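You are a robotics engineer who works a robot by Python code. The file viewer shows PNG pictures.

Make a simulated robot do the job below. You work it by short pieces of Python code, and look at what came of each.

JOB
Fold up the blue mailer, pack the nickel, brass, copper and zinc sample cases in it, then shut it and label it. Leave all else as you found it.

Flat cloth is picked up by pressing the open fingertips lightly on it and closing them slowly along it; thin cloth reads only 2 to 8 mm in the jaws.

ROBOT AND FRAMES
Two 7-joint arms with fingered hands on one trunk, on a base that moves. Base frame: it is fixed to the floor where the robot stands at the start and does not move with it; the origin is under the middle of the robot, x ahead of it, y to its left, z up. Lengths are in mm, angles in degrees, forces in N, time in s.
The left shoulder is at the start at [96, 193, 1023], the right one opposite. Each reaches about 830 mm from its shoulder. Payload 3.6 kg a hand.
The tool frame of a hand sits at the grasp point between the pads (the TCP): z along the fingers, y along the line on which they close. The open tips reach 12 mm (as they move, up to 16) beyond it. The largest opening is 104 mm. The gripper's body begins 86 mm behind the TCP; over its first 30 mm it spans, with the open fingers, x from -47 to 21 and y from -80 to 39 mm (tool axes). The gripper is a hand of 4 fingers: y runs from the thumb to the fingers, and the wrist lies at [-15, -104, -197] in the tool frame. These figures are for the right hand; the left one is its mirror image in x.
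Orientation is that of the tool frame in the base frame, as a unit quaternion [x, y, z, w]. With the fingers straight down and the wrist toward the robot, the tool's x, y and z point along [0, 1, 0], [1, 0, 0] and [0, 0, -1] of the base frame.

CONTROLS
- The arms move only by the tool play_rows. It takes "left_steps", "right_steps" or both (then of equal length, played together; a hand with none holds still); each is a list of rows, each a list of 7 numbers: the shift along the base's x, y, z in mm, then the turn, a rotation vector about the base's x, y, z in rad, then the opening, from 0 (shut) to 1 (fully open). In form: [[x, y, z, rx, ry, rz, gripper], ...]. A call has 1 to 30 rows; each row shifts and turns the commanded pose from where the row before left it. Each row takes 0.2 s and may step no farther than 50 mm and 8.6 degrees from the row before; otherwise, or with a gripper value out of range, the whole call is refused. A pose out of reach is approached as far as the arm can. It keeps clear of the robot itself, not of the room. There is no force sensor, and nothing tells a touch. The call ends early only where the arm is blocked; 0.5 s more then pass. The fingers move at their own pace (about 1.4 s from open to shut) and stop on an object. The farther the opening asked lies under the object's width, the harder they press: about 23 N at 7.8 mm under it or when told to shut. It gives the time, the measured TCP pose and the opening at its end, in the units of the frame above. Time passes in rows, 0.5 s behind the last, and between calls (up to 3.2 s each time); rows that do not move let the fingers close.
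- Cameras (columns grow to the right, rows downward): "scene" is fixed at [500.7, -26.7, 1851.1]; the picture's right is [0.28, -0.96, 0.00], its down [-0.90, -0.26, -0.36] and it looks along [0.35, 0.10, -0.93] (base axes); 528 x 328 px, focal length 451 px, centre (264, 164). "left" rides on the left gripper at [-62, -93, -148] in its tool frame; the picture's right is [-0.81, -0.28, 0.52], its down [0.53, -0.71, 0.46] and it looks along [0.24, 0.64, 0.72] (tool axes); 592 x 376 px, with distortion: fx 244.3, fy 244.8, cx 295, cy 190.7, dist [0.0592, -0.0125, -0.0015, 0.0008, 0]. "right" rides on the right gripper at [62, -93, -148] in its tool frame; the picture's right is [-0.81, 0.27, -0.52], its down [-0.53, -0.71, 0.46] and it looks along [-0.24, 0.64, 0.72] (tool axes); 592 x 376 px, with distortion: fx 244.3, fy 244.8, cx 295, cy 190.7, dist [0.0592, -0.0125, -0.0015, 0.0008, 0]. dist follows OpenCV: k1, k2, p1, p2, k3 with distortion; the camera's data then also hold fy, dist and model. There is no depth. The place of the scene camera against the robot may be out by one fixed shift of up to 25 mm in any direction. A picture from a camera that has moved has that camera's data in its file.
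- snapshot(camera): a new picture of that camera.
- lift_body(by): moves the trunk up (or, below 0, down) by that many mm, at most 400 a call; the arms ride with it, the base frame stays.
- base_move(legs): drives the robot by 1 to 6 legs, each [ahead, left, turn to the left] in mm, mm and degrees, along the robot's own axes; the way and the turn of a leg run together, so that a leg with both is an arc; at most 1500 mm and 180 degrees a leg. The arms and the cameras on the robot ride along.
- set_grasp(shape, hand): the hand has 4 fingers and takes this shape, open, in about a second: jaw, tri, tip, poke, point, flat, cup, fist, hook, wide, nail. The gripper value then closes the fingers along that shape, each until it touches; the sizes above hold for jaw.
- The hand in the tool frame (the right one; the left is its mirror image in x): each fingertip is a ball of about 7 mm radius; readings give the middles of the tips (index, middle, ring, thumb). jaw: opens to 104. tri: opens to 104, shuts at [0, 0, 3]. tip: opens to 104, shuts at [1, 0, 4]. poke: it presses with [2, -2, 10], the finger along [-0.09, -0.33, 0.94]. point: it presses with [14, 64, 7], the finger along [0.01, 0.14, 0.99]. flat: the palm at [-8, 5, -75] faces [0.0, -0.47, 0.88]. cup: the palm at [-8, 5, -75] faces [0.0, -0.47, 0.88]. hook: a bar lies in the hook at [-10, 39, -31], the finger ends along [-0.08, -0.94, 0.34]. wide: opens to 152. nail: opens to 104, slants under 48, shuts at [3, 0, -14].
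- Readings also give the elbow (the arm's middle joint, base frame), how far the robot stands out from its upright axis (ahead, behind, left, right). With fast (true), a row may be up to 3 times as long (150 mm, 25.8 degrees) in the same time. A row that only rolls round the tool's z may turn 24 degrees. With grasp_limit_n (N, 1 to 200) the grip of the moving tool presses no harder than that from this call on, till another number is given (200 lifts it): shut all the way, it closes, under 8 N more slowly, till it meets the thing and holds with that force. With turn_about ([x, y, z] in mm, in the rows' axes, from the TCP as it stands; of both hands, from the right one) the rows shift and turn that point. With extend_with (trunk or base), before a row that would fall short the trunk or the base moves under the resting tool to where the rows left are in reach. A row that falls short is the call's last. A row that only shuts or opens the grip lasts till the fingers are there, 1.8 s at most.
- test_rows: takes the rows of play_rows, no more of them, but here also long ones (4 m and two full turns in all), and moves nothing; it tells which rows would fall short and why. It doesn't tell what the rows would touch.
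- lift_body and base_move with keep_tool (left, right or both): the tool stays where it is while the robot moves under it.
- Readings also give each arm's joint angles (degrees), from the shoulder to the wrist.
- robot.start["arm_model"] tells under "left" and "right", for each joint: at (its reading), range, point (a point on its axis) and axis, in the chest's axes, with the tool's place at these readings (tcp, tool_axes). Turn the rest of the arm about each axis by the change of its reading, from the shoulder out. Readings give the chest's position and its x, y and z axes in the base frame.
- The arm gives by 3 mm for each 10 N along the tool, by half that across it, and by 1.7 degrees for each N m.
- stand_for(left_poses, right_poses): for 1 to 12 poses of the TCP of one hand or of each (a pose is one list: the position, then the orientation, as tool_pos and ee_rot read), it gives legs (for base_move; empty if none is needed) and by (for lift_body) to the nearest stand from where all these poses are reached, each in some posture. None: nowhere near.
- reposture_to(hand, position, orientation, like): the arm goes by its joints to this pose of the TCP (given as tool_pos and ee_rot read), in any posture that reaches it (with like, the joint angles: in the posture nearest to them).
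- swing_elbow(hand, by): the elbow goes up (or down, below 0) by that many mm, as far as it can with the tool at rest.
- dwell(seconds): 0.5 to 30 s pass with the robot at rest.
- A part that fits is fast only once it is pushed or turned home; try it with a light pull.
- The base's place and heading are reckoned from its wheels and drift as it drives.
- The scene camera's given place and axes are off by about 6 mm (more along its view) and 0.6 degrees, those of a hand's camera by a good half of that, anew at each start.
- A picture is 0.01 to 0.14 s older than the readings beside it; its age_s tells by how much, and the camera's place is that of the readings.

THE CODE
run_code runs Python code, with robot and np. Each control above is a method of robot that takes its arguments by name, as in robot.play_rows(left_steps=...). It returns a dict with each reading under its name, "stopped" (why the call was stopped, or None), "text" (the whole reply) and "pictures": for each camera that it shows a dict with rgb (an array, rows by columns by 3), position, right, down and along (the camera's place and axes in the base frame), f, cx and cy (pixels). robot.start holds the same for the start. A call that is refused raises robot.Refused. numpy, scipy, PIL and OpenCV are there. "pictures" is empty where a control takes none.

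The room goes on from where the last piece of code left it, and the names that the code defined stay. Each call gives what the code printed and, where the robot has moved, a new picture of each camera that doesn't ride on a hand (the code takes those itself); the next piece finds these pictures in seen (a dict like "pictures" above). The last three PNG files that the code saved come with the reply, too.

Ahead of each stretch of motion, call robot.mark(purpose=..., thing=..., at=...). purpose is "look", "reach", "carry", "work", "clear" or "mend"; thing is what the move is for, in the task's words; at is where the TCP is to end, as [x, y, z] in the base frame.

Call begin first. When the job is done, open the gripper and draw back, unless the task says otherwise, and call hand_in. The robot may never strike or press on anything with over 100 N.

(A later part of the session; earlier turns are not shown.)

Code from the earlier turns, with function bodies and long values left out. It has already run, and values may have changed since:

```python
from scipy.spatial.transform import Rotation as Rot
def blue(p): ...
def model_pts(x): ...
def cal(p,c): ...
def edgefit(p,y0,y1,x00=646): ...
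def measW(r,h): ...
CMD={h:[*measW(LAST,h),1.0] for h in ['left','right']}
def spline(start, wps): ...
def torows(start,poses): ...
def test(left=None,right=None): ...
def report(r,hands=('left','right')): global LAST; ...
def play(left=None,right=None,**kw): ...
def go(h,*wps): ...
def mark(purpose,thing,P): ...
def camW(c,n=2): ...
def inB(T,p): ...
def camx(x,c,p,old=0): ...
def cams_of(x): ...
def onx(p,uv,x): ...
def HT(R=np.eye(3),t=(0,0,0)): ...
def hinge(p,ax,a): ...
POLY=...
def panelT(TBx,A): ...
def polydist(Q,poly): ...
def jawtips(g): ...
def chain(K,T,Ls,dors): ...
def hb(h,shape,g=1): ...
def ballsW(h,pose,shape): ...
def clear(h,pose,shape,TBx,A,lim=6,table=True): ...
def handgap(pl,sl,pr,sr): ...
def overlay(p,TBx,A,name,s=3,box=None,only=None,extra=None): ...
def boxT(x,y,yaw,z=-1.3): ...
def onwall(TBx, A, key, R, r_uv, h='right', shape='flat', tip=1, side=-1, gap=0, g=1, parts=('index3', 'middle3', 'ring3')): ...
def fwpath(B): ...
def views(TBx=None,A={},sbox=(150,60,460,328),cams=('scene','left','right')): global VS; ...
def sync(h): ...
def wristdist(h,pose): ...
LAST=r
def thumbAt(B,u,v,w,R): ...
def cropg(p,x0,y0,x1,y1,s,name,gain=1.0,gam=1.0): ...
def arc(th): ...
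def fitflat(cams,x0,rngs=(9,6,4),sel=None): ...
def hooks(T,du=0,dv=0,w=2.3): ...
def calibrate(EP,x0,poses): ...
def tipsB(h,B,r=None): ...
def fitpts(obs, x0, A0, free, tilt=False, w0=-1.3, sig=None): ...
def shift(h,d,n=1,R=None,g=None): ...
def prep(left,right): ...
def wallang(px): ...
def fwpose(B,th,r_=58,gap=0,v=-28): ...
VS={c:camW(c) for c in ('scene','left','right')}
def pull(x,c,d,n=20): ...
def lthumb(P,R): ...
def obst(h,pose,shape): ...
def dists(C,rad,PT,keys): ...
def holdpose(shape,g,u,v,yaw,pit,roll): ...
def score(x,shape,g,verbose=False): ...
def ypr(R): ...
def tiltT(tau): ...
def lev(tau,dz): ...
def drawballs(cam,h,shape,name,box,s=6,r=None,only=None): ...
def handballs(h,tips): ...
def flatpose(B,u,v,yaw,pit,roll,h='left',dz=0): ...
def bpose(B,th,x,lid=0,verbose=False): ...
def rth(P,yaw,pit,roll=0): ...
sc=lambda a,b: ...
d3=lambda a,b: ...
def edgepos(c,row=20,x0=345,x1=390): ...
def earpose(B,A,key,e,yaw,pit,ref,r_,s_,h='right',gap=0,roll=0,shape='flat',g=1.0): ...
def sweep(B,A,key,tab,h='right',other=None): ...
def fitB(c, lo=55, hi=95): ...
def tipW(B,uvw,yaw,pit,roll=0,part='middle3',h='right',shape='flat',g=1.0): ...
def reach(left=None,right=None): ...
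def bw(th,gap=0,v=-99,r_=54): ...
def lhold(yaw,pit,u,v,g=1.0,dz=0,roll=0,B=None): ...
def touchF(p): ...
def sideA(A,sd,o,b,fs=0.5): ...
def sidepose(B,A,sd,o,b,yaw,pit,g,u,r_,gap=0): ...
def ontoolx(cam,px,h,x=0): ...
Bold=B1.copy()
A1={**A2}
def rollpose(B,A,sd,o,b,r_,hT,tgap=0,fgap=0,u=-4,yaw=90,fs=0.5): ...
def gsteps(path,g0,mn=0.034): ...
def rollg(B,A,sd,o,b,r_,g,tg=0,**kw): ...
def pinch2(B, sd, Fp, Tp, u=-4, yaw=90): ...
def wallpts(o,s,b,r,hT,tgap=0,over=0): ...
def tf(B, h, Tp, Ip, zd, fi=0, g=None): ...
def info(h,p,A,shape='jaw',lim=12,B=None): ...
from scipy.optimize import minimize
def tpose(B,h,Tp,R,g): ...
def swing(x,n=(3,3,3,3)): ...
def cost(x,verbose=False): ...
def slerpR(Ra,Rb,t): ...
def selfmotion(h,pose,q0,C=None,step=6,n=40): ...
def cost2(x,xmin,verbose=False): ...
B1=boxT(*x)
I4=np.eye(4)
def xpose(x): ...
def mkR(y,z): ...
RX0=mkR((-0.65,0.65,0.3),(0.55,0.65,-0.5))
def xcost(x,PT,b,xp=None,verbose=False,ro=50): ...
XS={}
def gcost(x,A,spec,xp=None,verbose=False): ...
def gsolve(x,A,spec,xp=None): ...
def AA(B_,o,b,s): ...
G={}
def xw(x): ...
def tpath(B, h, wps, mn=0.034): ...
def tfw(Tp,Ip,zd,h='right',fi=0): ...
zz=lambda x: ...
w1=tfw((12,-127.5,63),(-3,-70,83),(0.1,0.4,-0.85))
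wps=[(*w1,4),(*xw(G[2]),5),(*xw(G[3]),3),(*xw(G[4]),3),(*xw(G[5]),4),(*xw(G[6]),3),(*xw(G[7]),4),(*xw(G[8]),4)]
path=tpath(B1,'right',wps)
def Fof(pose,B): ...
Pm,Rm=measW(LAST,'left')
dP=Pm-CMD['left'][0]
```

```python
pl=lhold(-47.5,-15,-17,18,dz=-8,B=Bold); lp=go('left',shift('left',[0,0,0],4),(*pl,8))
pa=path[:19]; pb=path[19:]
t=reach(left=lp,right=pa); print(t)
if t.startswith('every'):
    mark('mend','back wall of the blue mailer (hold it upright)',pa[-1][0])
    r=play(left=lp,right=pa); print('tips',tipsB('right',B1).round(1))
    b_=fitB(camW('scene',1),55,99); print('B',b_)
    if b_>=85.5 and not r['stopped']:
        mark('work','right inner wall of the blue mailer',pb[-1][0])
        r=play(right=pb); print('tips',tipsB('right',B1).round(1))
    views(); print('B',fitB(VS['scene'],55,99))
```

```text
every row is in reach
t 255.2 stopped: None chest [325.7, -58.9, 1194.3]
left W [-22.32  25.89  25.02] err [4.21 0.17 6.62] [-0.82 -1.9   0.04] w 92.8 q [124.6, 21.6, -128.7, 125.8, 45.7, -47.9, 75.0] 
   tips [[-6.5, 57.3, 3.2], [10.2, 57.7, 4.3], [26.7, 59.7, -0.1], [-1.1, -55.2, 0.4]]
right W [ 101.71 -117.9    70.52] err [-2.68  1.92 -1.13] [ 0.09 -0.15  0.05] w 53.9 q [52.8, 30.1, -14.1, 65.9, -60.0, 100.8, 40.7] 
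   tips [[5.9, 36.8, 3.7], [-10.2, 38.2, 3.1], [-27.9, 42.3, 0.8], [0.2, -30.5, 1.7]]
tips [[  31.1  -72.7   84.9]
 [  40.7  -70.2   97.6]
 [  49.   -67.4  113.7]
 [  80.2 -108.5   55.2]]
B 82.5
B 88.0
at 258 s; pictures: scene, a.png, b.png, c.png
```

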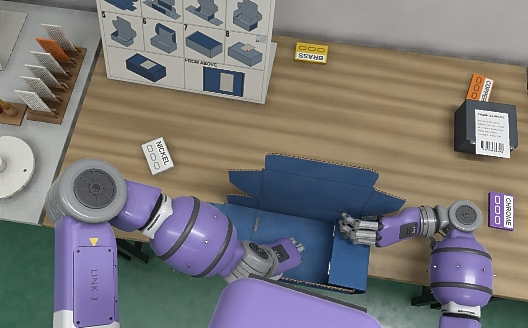

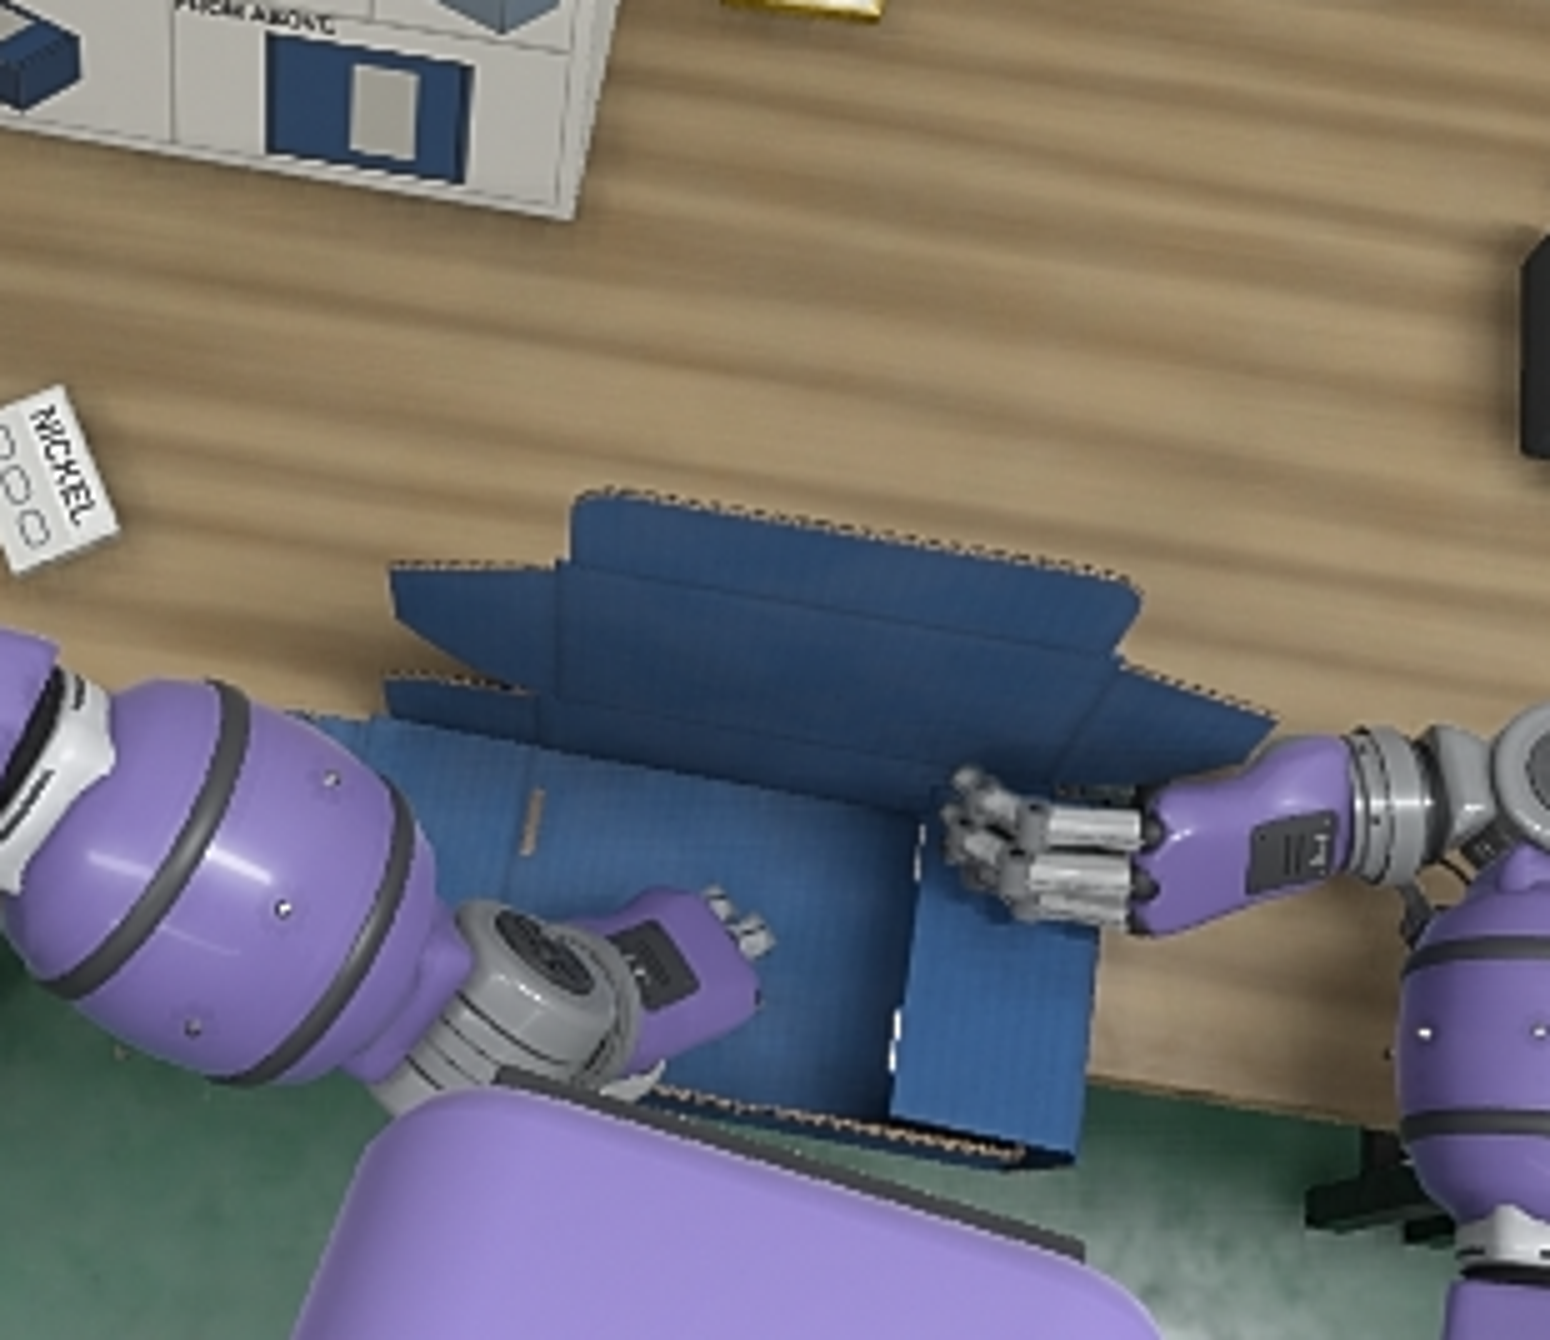

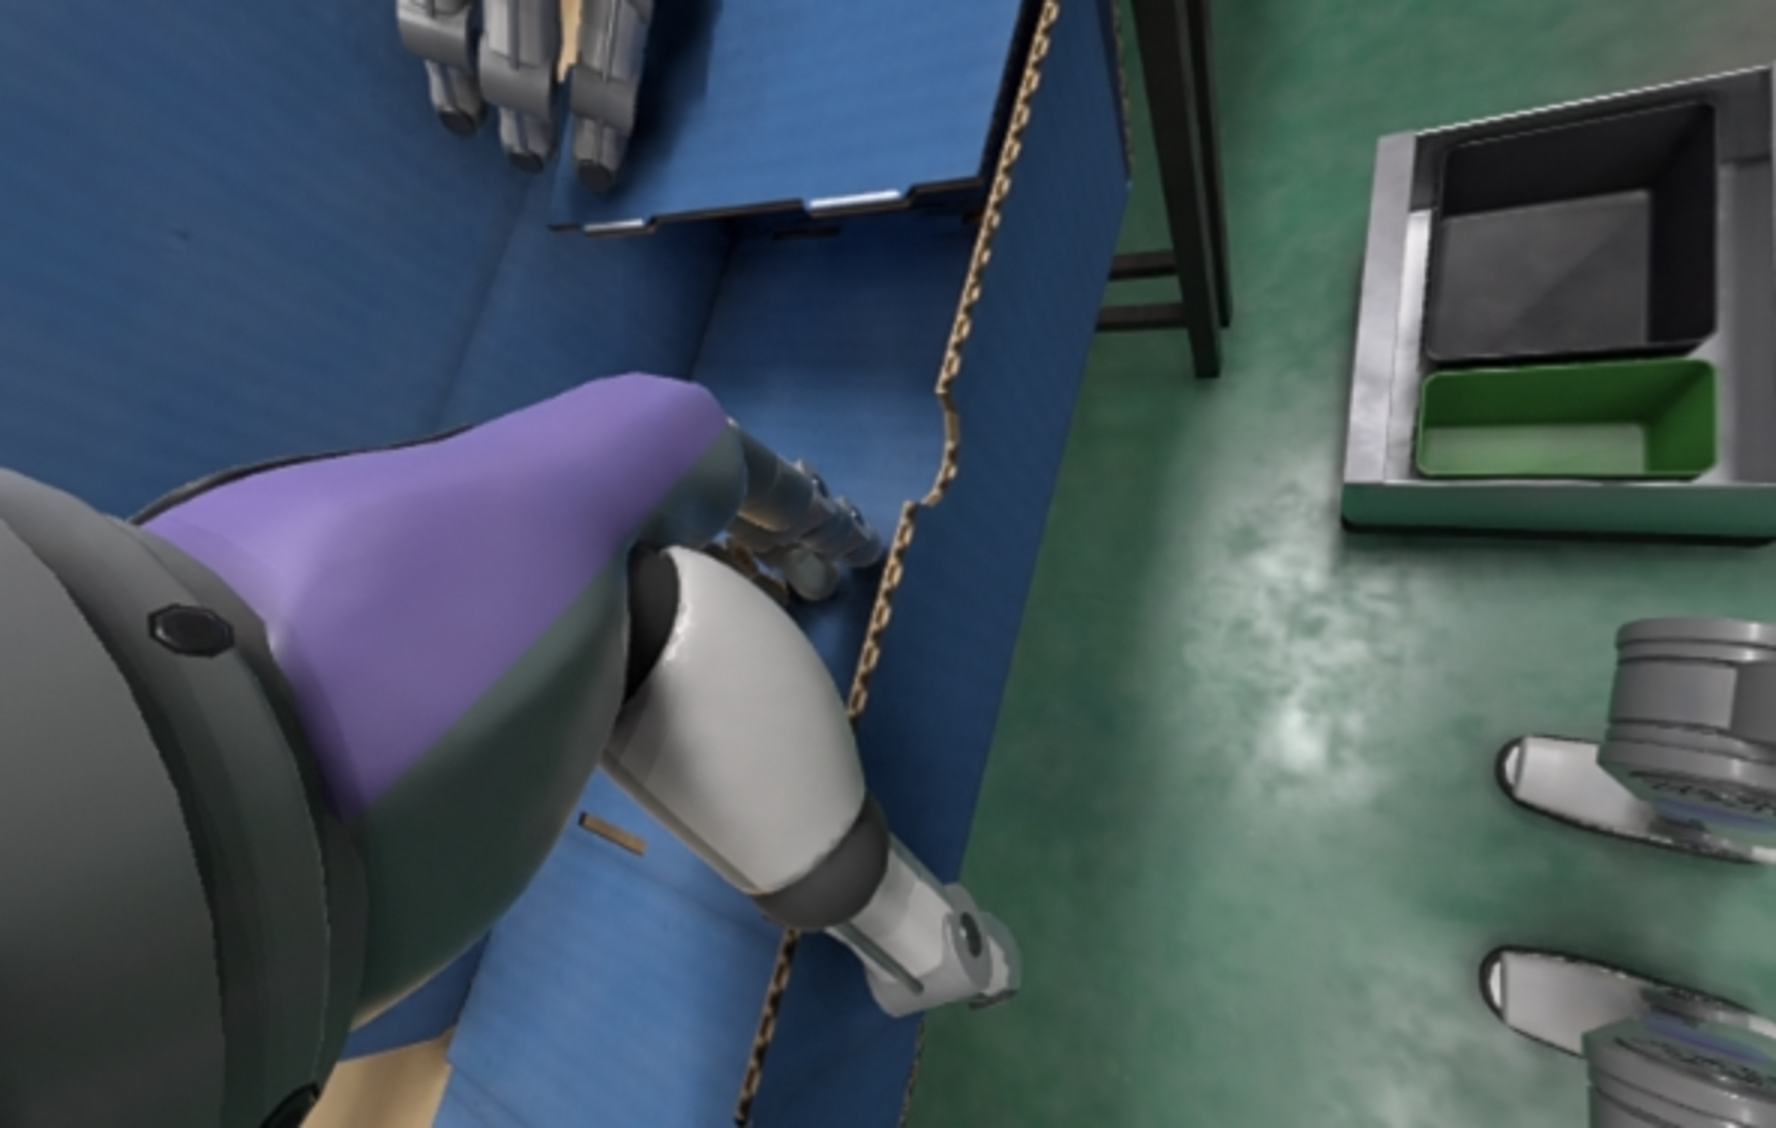

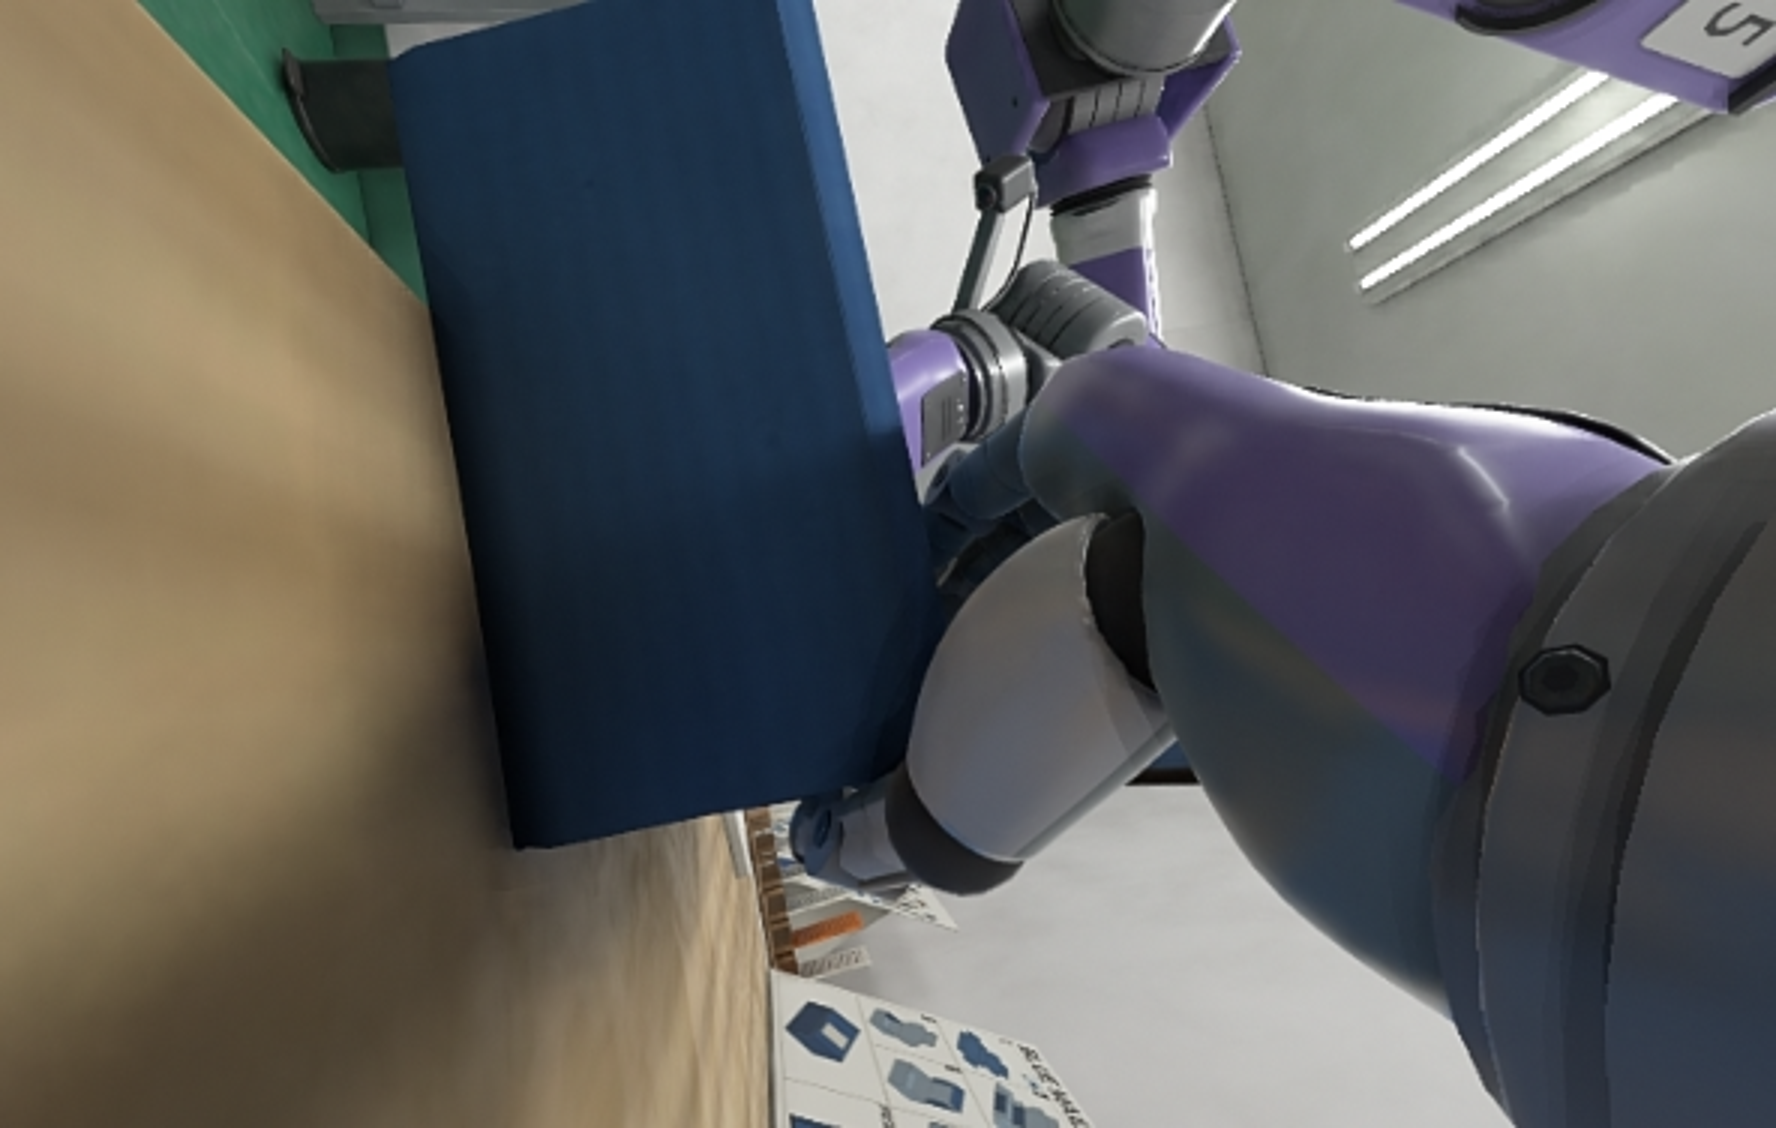

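```python
S_,L_,R_=VS['scene'],VS['left'],VS['right']
obs=[(S_,'base',(57,111,1.5),sc(538,790)),(S_,'base',(25,111,1.5),sc(527,855)),(S_,'base',(78.5,196.5,1.5),sc(376,716)),
 (S_,'lid',(305.5,108.5,0),sc(558,560)),(S_,'lid',(305.5,-108.5,0),sc(1120,657)),(S_,'lid',(274.5,176,0),sc(390,567)),(S_,'lid',(221,176,0),sc(397,615)),(S_,'lid',(274.5,-176,0),sc(1278,716)),
 (S_,'B',(136.5,188.3,0),sc(386,679)),(S_,'F',(-154.7,-116.5,0),sc(1022,1154)),(S_,'oR',(-78.5,-196.5,0),sc(1075,1160)),(S_,'iR',(-71,-279,-1.5),sc(891,1113)),
 (R_,'oR',(-78.5,-119,-1.5),d3(390,62)),(R_,'oR',(78.5,-119,-1.5),d3(514,849)),
 (L_,'iR',(71,-279,-1.5),d3(551,226)),(L_,'iR',(-71,-279,-1.5),d3(979,176)),(L_,'F',(-154.7,-11,0),d3(943,392)),(L_,'F',(-154.7,11,0),d3(908,505)),(L_,'base',(-25,111,1.5),d3(582,817)),(L_,'base',(-57,111,1.5),d3(645,848))]
x,A=fitpts(obs,np.array([38,-26,-1]),{**A1,'F':89,'B':87,'oR':76,'sR':35,'iR':70,'lid':0.7},['F','B','oR','iR'])
B1=boxT(*x); A1.update(A); print(tipsB('right',B1).round(1))
Pm,Rm=measW(LAST,'right'); print(clear('right',(Pm,Rm,CMD['right'][2]),'jaw',B1,A1,lim=10))
overlay(R_,B1,A1,'a.png',s=4,box=(110,0,430,330),only=('F','oR','sR','iR','eBR','B','dR'))
overlay(S_,B1,A1,'b.png',s=6,box=(210,140,440,310))
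```

```text
pose [37.54, -26.23, -1.65] {'F': 87.6, 'B': 87.4, 'oR': 73.6, 'iR': 79.1} res [0.8, -1.8, 0.4, -1.6, -0.4, -2.1, -0.8, 0.2, 0.9, 0.7, -0.7, -1.3, -0.2, -1.4, 0.7, 0.4, -0.9, -1.9, -0.2, 0.4, 0.9, 0.5, 0.5, -0.8, -1.7, -1.5, -0.7, 6.4, 0.3, -0.3, -1.5, 0.5, -0.8, 1.0, 0.6, -0.5, 59.4, 27.9, 69.2, 33.1]
[[  37.9  -69.7   84.9]
 [  47.4  -66.7   97.6]
 [  55.6  -63.5  113.7]
 [  88.6 -103.2   55.2]]
{'B': (1.7, 'th3', 'out'), 'eBR': (3.1, 'th3', 'out'), 'oR': (-2.2, 'th2', 'out'), 'sR': (1.2, 'th1', 'out'), 'iR': (2.8, 'index3', 'out'), 'dR': (-0.7, 'palm', 'in')}
at 258 s; pictures: a.png, b.png
```

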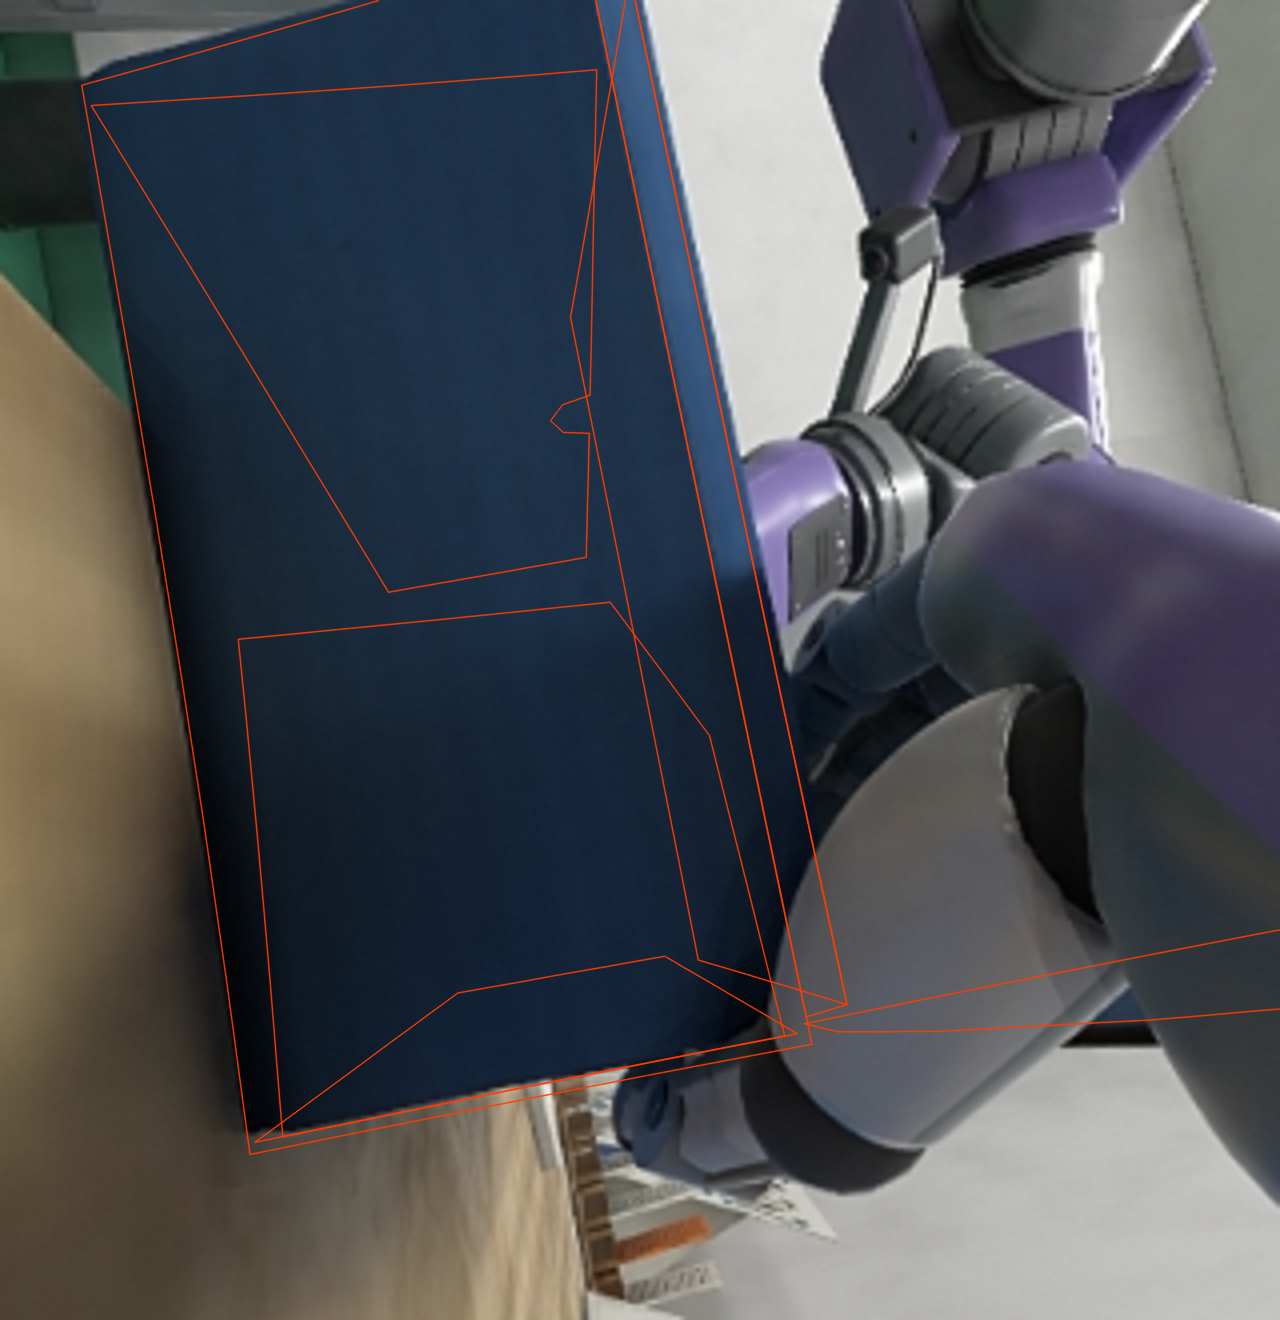

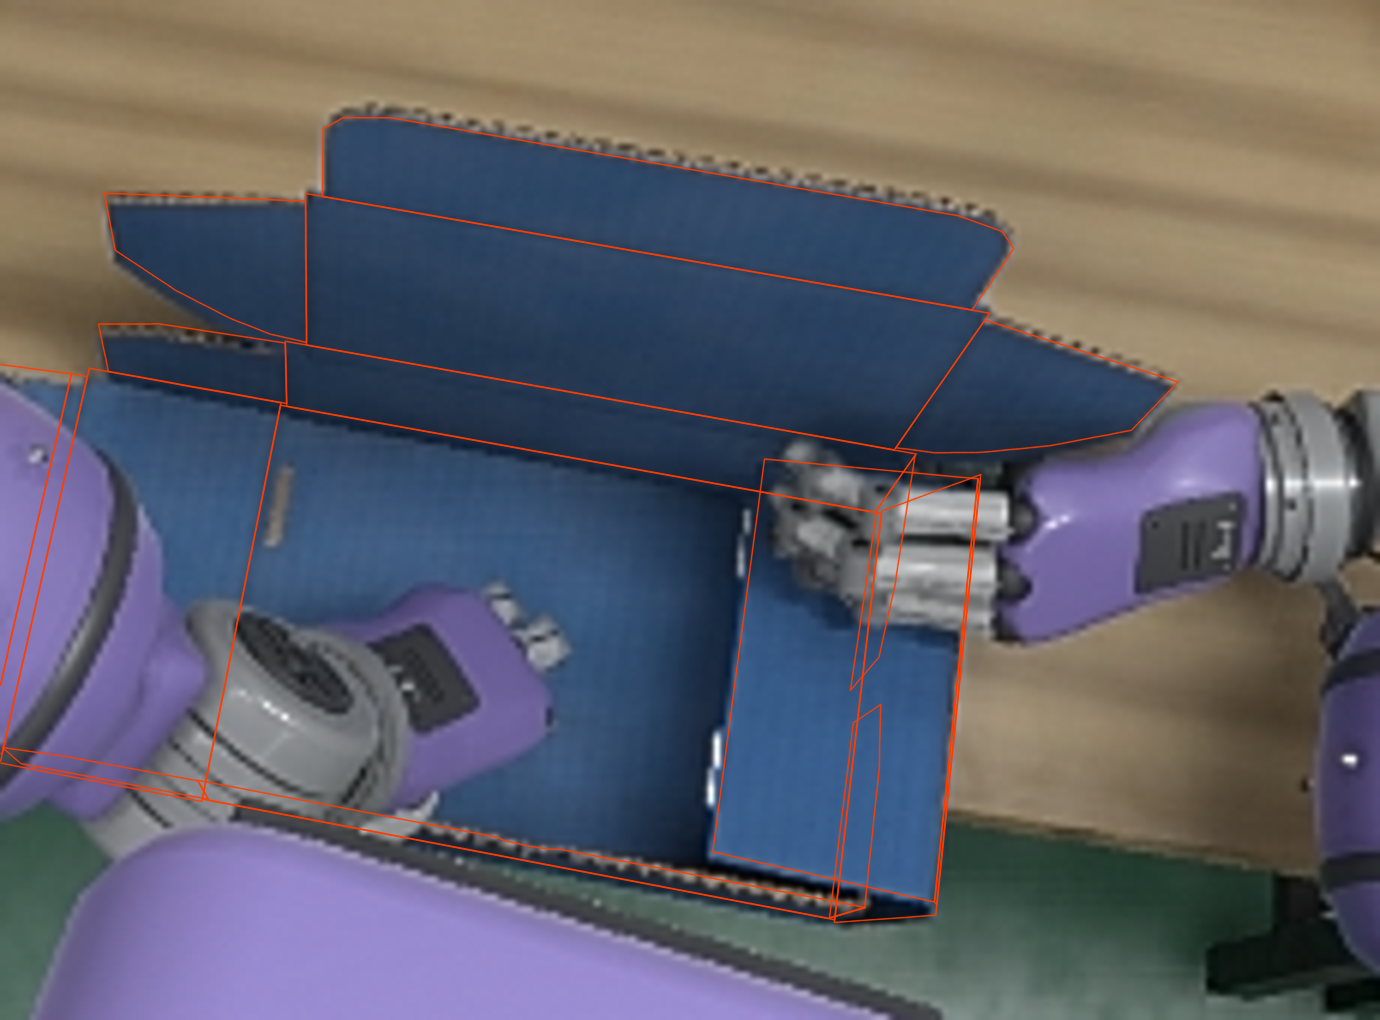

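```python
B1=boxT(36.3,-26.2,-1.65)
P,R,g=CMD['right']; Rb=B1[:3,:3].T@R; T0=B1[:3,:3].T@(P+R@jawtips(g)[3]-B1[:3,3]); x0=np.r_[T0,Rot.from_matrix(Rb@RX0.T).as_rotvec(),g]
gcost(x0,AA(87.5,74,111,36),{},None,True)
H={}
H[0]=gsolve(x0,AA(89,74,113,38),dict(T=(87,-109,50),Tw=[.2,.5,.05],dB=-1.5,dO=-0.5,wO=0,r=57,u=50,fo=0.5),x0)
H[1]=gsolve(H[0],AA(89,78,120,44),dict(T=(87,-109,50),Tw=[.2,.5,.05],dB=-1.5,dO=-0.5,wO=0,r=57,u=50,fo=1),H[0])
H[2]=gsolve(H[1],AA(89,84,126,50),dict(T=(87,-109,49),Tw=[.2,.5,.05],dB=-1.5,dO=-0.5,wO=0,r=57,u=50,fo=1),H[1])
H[3]=gsolve(H[2],AA(89,89,133,56),dict(T=(87,-111,48),Tw=[.2,.5,.05],dB=-1.5,dO=-0.5,wO=0,r=57,u=50,fo=1),H[2])
H[4]=gsolve(G[7],AA(89,88,142,63),dict(T=(87,-113,46),Tw=[.2,.5,.05],dB=-1.5,dO=-2,r=57,u=50,fo=1),H[3])
H[5]=gsolve(G[8],AA(89,88,150,68),dict(T=(87,-114,44),Tw=[.2,.5,.05],dB=-1.5,dO=-2,r=58,u=52,fo=1),H[4])
```

```text
c 97.9 T [  96.8 -104.8   53. ] I [ 44.5 -71.1  83.7] r 67 g 0.53 [105.1  49.1 -46.8] wr [ 102. -308.  118.] {'B': (5.9, 'th3'), 'dR': (-3.8, 'palm'), 'oR': (2.1, 'th2'), 'sR': (4.8, 'th1'), 'iR': (0.4, 'index3')}
c 7.1 T [  87.1 -109.9   50.6] I [ 35.1 -84.9  81.9] r 52 g 0.49 [104.9  55.9 -47.9] wr [ 111. -318.   98.] {'B': (-0.8, 'th3'), 'dR': (4.5, 'palm'), 'oR': (-1.3, 'th2'), 'iR': (-0.6, 'index3'), 'eBR': (0.6, 'th3')}
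c 5.9 T [  87.3 -108.4   49.8] I [ 39.9 -81.4  72.8] r 50 g 0.43 [108.5  47.4 -49.5] wr [ 101. -313.  114.] {'B': (-0.9, 'th3'), 'dR': (4.8, 'palm'), 'oR': (-1.2, 'th2'), 'iR': (-1.0, 'index3'), 'eBR': (0.6, 'th3')}
c 7.9 T [  88.  -110.    47.6] I [ 46.6 -74.3  62.8] r 51 g 0.41 [111.1  32.4 -47.8] wr [  69. -301.  146.] {'B': (-1.1, 'th3'), 'lid': (5.4, 'ring3'), 'dR': (4.6, 'palm'), 'oR': (-1.2, 'th2'), 'sR': (5.0, 'index1'), 'iR': (-0.8, 'index3'), 'eBR': (0.3, 'th3')}
c 8.3 T [  88.1 -112.5   46.9] I [ 47.7 -71.   52.2] r 52 g 0.42 [120.5  14.5 -44.3] wr [  53. -275.  184.] {'B': (-1.3, 'th3'), 'lid': (4.8, 'ring3'), 'dR': (4.4, 'thball'), 'oR': (-1.2, 'th3'), 'sR': (4.7, 'index1'), 'iR': (-0.6, 'index3'), 'eBR': (-0.2, 'th3')}
c 4.2 T [  87.3 -114.3   46. ] I [ 48.8 -73.2  41.6] r 57 g 0.4 [128.8   0.6 -40.7] wr [  42. -250.  208.] {'B': (-1.6, 'th3'), 'dR': (4.5, 'thball'), 'oR': (-2.3, 'th3'), 'sR': (5.0, 'index1'), 'iR': (-0.7, 'index3'), 'eBR': (-0.9, 'th3')}
c 10.2 T [  86.3 -116.8   43.3] I [ 49.5 -76.4  32. ] r 62 g 0.4 [133.1  -8.7 -36.5] wr [  34. -227.  222.] {'B': (-1.5, 'th3'), 'dR': (3.9, 'th1'), 'oR': (-2.7, 'th3'), 'sR': (4.8, 'index1'), 'iR': (-0.6, 'index3'), 'eBR': (-1.3, 'th3')}
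at 258 s; pictures: none, as the robot has not moved
```

```python
for i in range(2):
    r=robot.snapshot(camera='right'); print([k for k in r.keys()] if i==0 else '')
    if 'right_fingertips' in r: print(r['right_fingertips'],r['right_gripper_width'],measW(r,'right')[0]-CMD['right'][0])
print(jawtips(CMD['right'][2]).round(1))
cR=camW('right',2); cropg(cR,230,200,400,320,9,'a.png',gain=1.5,gam=0.6)
drawballs(cR,'right','jaw','b.png',(230,150,400,320),s=7)
```

```text
['stopped', 'text', 'taken', 'pictures']

[[  5.9  34.1   5.8]
 [-10.9  34.5   6. ]
 [-27.4  35.4   1.7]
 [ -0.3 -35.1   4.6]]
at 261 s; pictures: a.png, b.png
```

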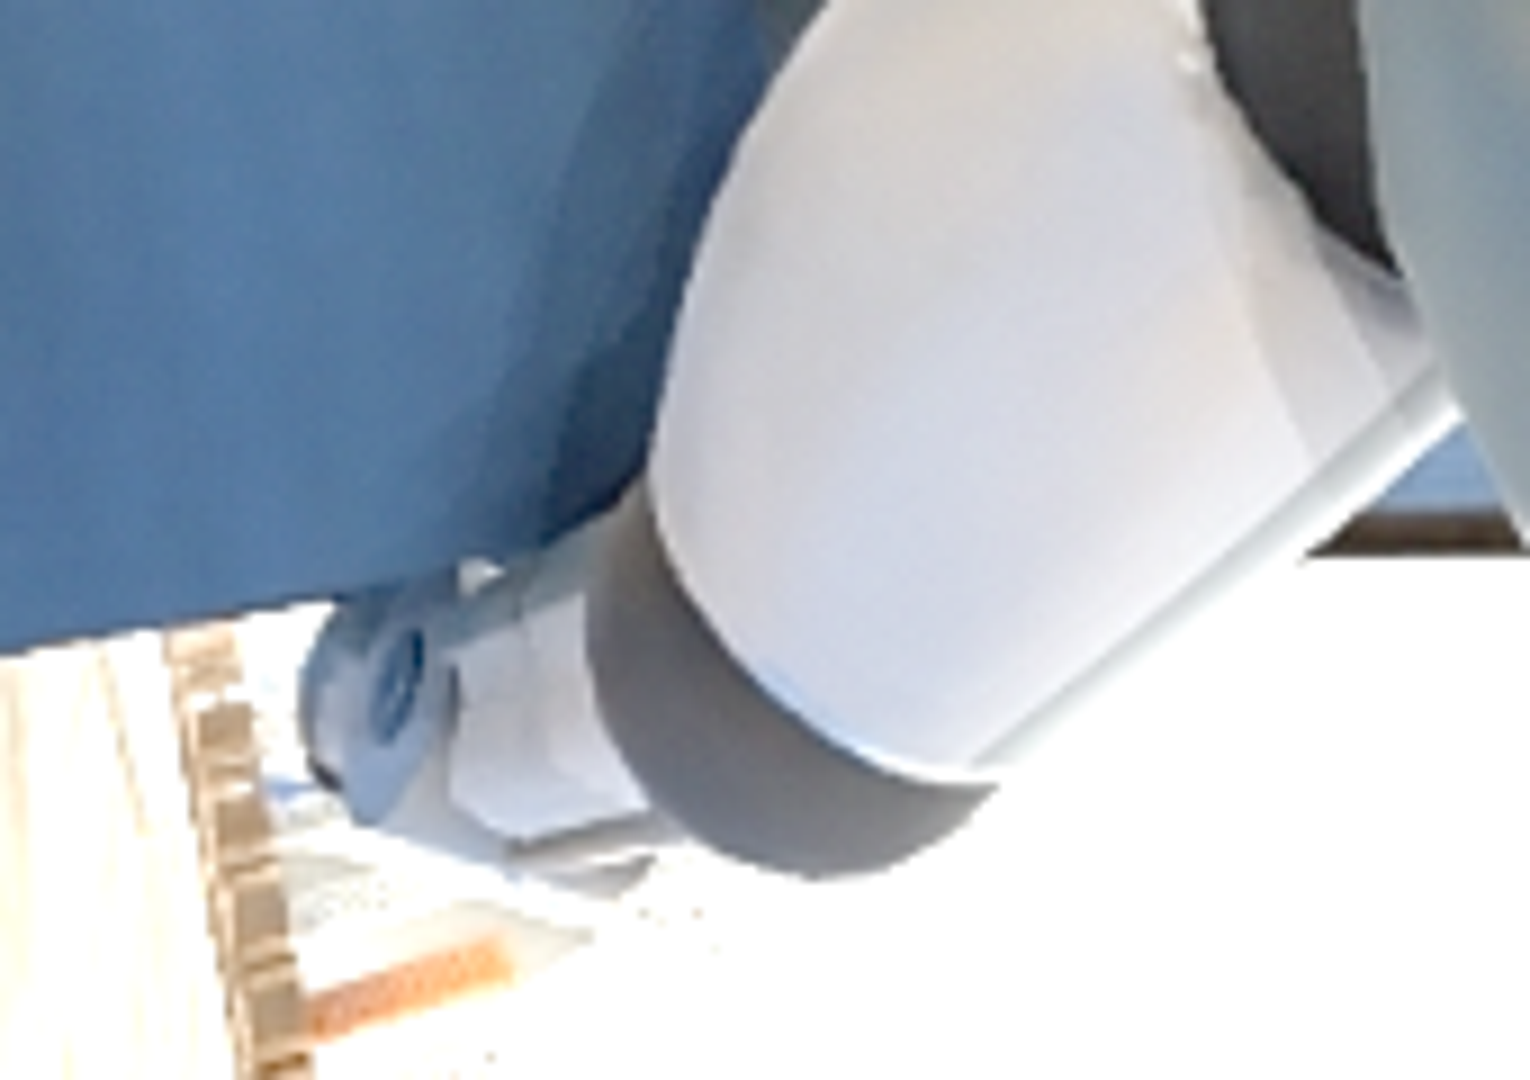

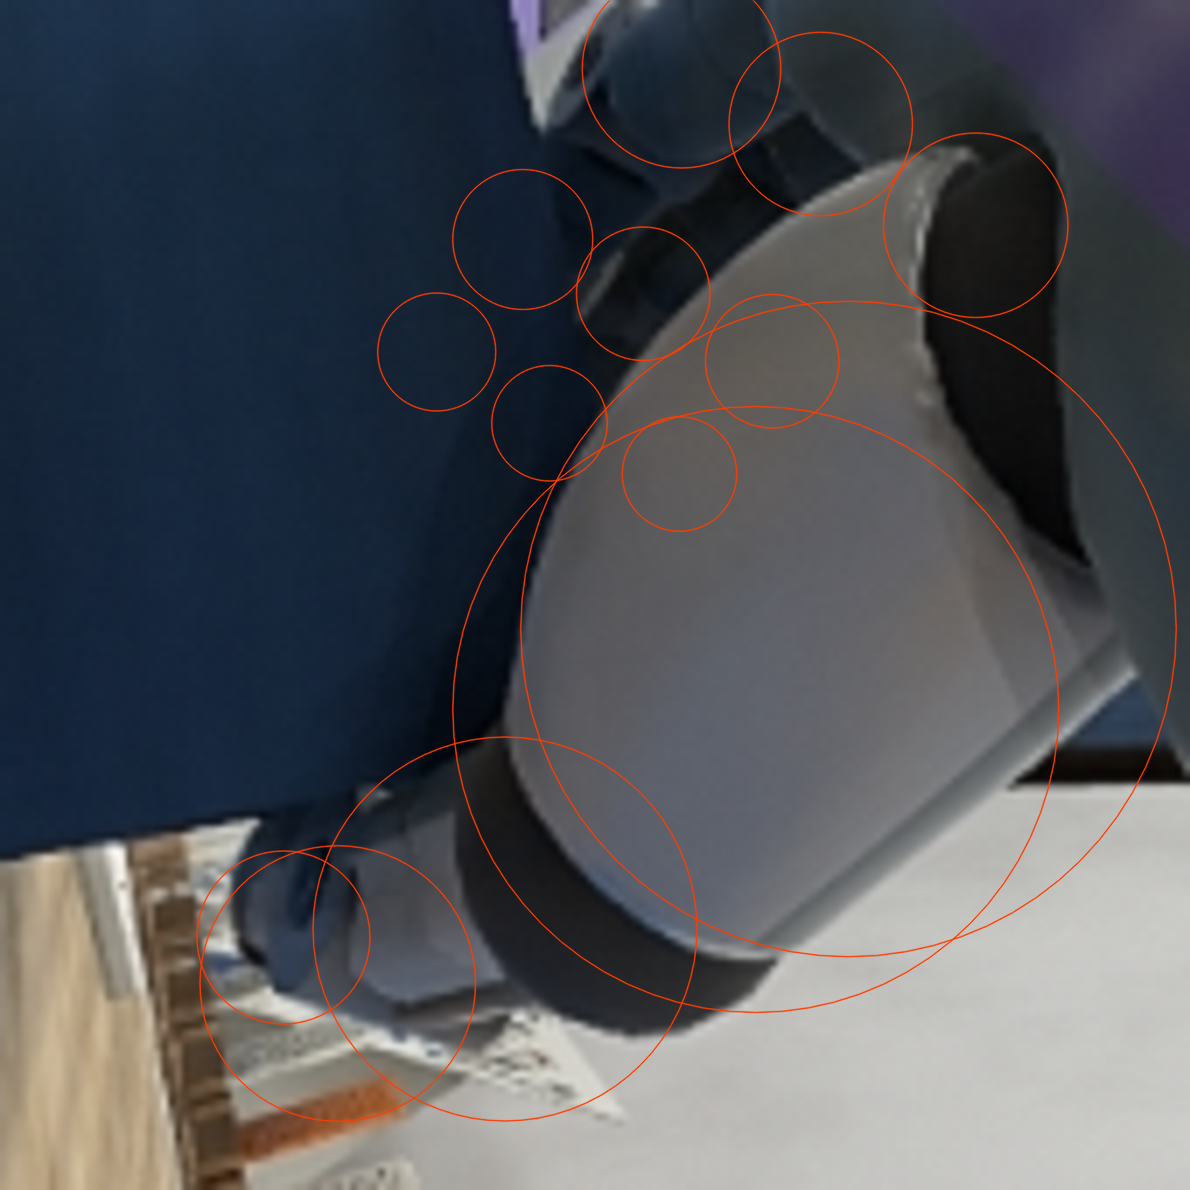

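```python
off=np.array([5,-1,-1.])
def xo(x,off): T,R,g=xw(x); return (T+off,R,g)
H0=H[0].copy(); H0[3:6]=0.5*(H[0][3:6]+x0[3:6]); H0[6]=0.47
wps=[(*xo(H0,off+[1,0,0]),3),(*xo(H[1],off),3),(*xo(H[2],off),3),(*xo(H[3],off),3),(*xo(H[4],off-[1,0,0]),3)]
path=tpath(B1,'right',wps)
for k,p in enumerate(path):
    t=(jawtips(p[2])@p[1].T+p[0]-B1[:3,3])@B1[:3,:3]; print(k,t[3].round(0),t[0].round(0),round(p[2],2))
t=reach(right=path); print(t)
if t.startswith('every'):
    mark('work','right inner wall of the blue mailer',path[-1][0])
    r=play(right=path); print('tips',tipsB('right',B1).round(1)); views(); print('B',fitB(VS['scene'],55,99))
```

```text
0 [  96. -107.   52.] [ 43. -74.  83.] 0.53
1 [  94. -110.   51.] [ 44. -81.  80.] 0.49
2 [  93. -111.   50.] [ 42. -83.  80.] 0.49
3 [  93. -111.   49.] [ 42. -82.  79.] 0.49
4 [  92. -110.   49.] [ 44. -83.  74.] 0.44
5 [  92. -109.   49.] [ 44. -82.  72.] 0.44
6 [  93. -110.   48.] [ 45. -79.  70.] 0.44
7 [  93. -110.   47.] [ 47. -76.  67.] 0.44
8 [  93. -111.   47.] [ 52. -75.  62.] 0.41
9 [  93. -112.   46.] [ 52. -74.  58.] 0.41
10 [  93. -113.   46.] [ 53. -73.  55.] 0.41
11 [  93. -113.   46.] [ 54. -73.  51.] 0.41
12 [  93. -114.   46.] [ 54. -73.  47.] 0.41
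13 [  92. -115.   45.] [ 53. -74.  43.] 0.41
14 [  91. -115.   45.] [ 53. -74.  41.] 0.41
every row is in reach
t 267.0 stopped: None chest [325.2, -58.7, 1194.5]
right W [ 103.84 -123.64   46.22] err [-0.47 -0.31 -1.12] [ 0.15 -0.02  0.16] w 43.6 q [48.4, 44.2, -24.7, 98.5, -83.5, 74.7, 59.9] 
   tips [[6.1, 32.2, 4.0], [-11.3, 27.0, 4.1], [-27.1, 27.8, 0.0], [0.3, -26.5, 1.7]]
tips [[  48.3  -71.8   40.8]
 [  61.9  -67.5   52.1]
 [  68.7  -61.1   65.5]
 [  87.8 -115.4   45.8]]
B 87.75
at 269 s; pictures: scene, a.png, b.png, c.png
```

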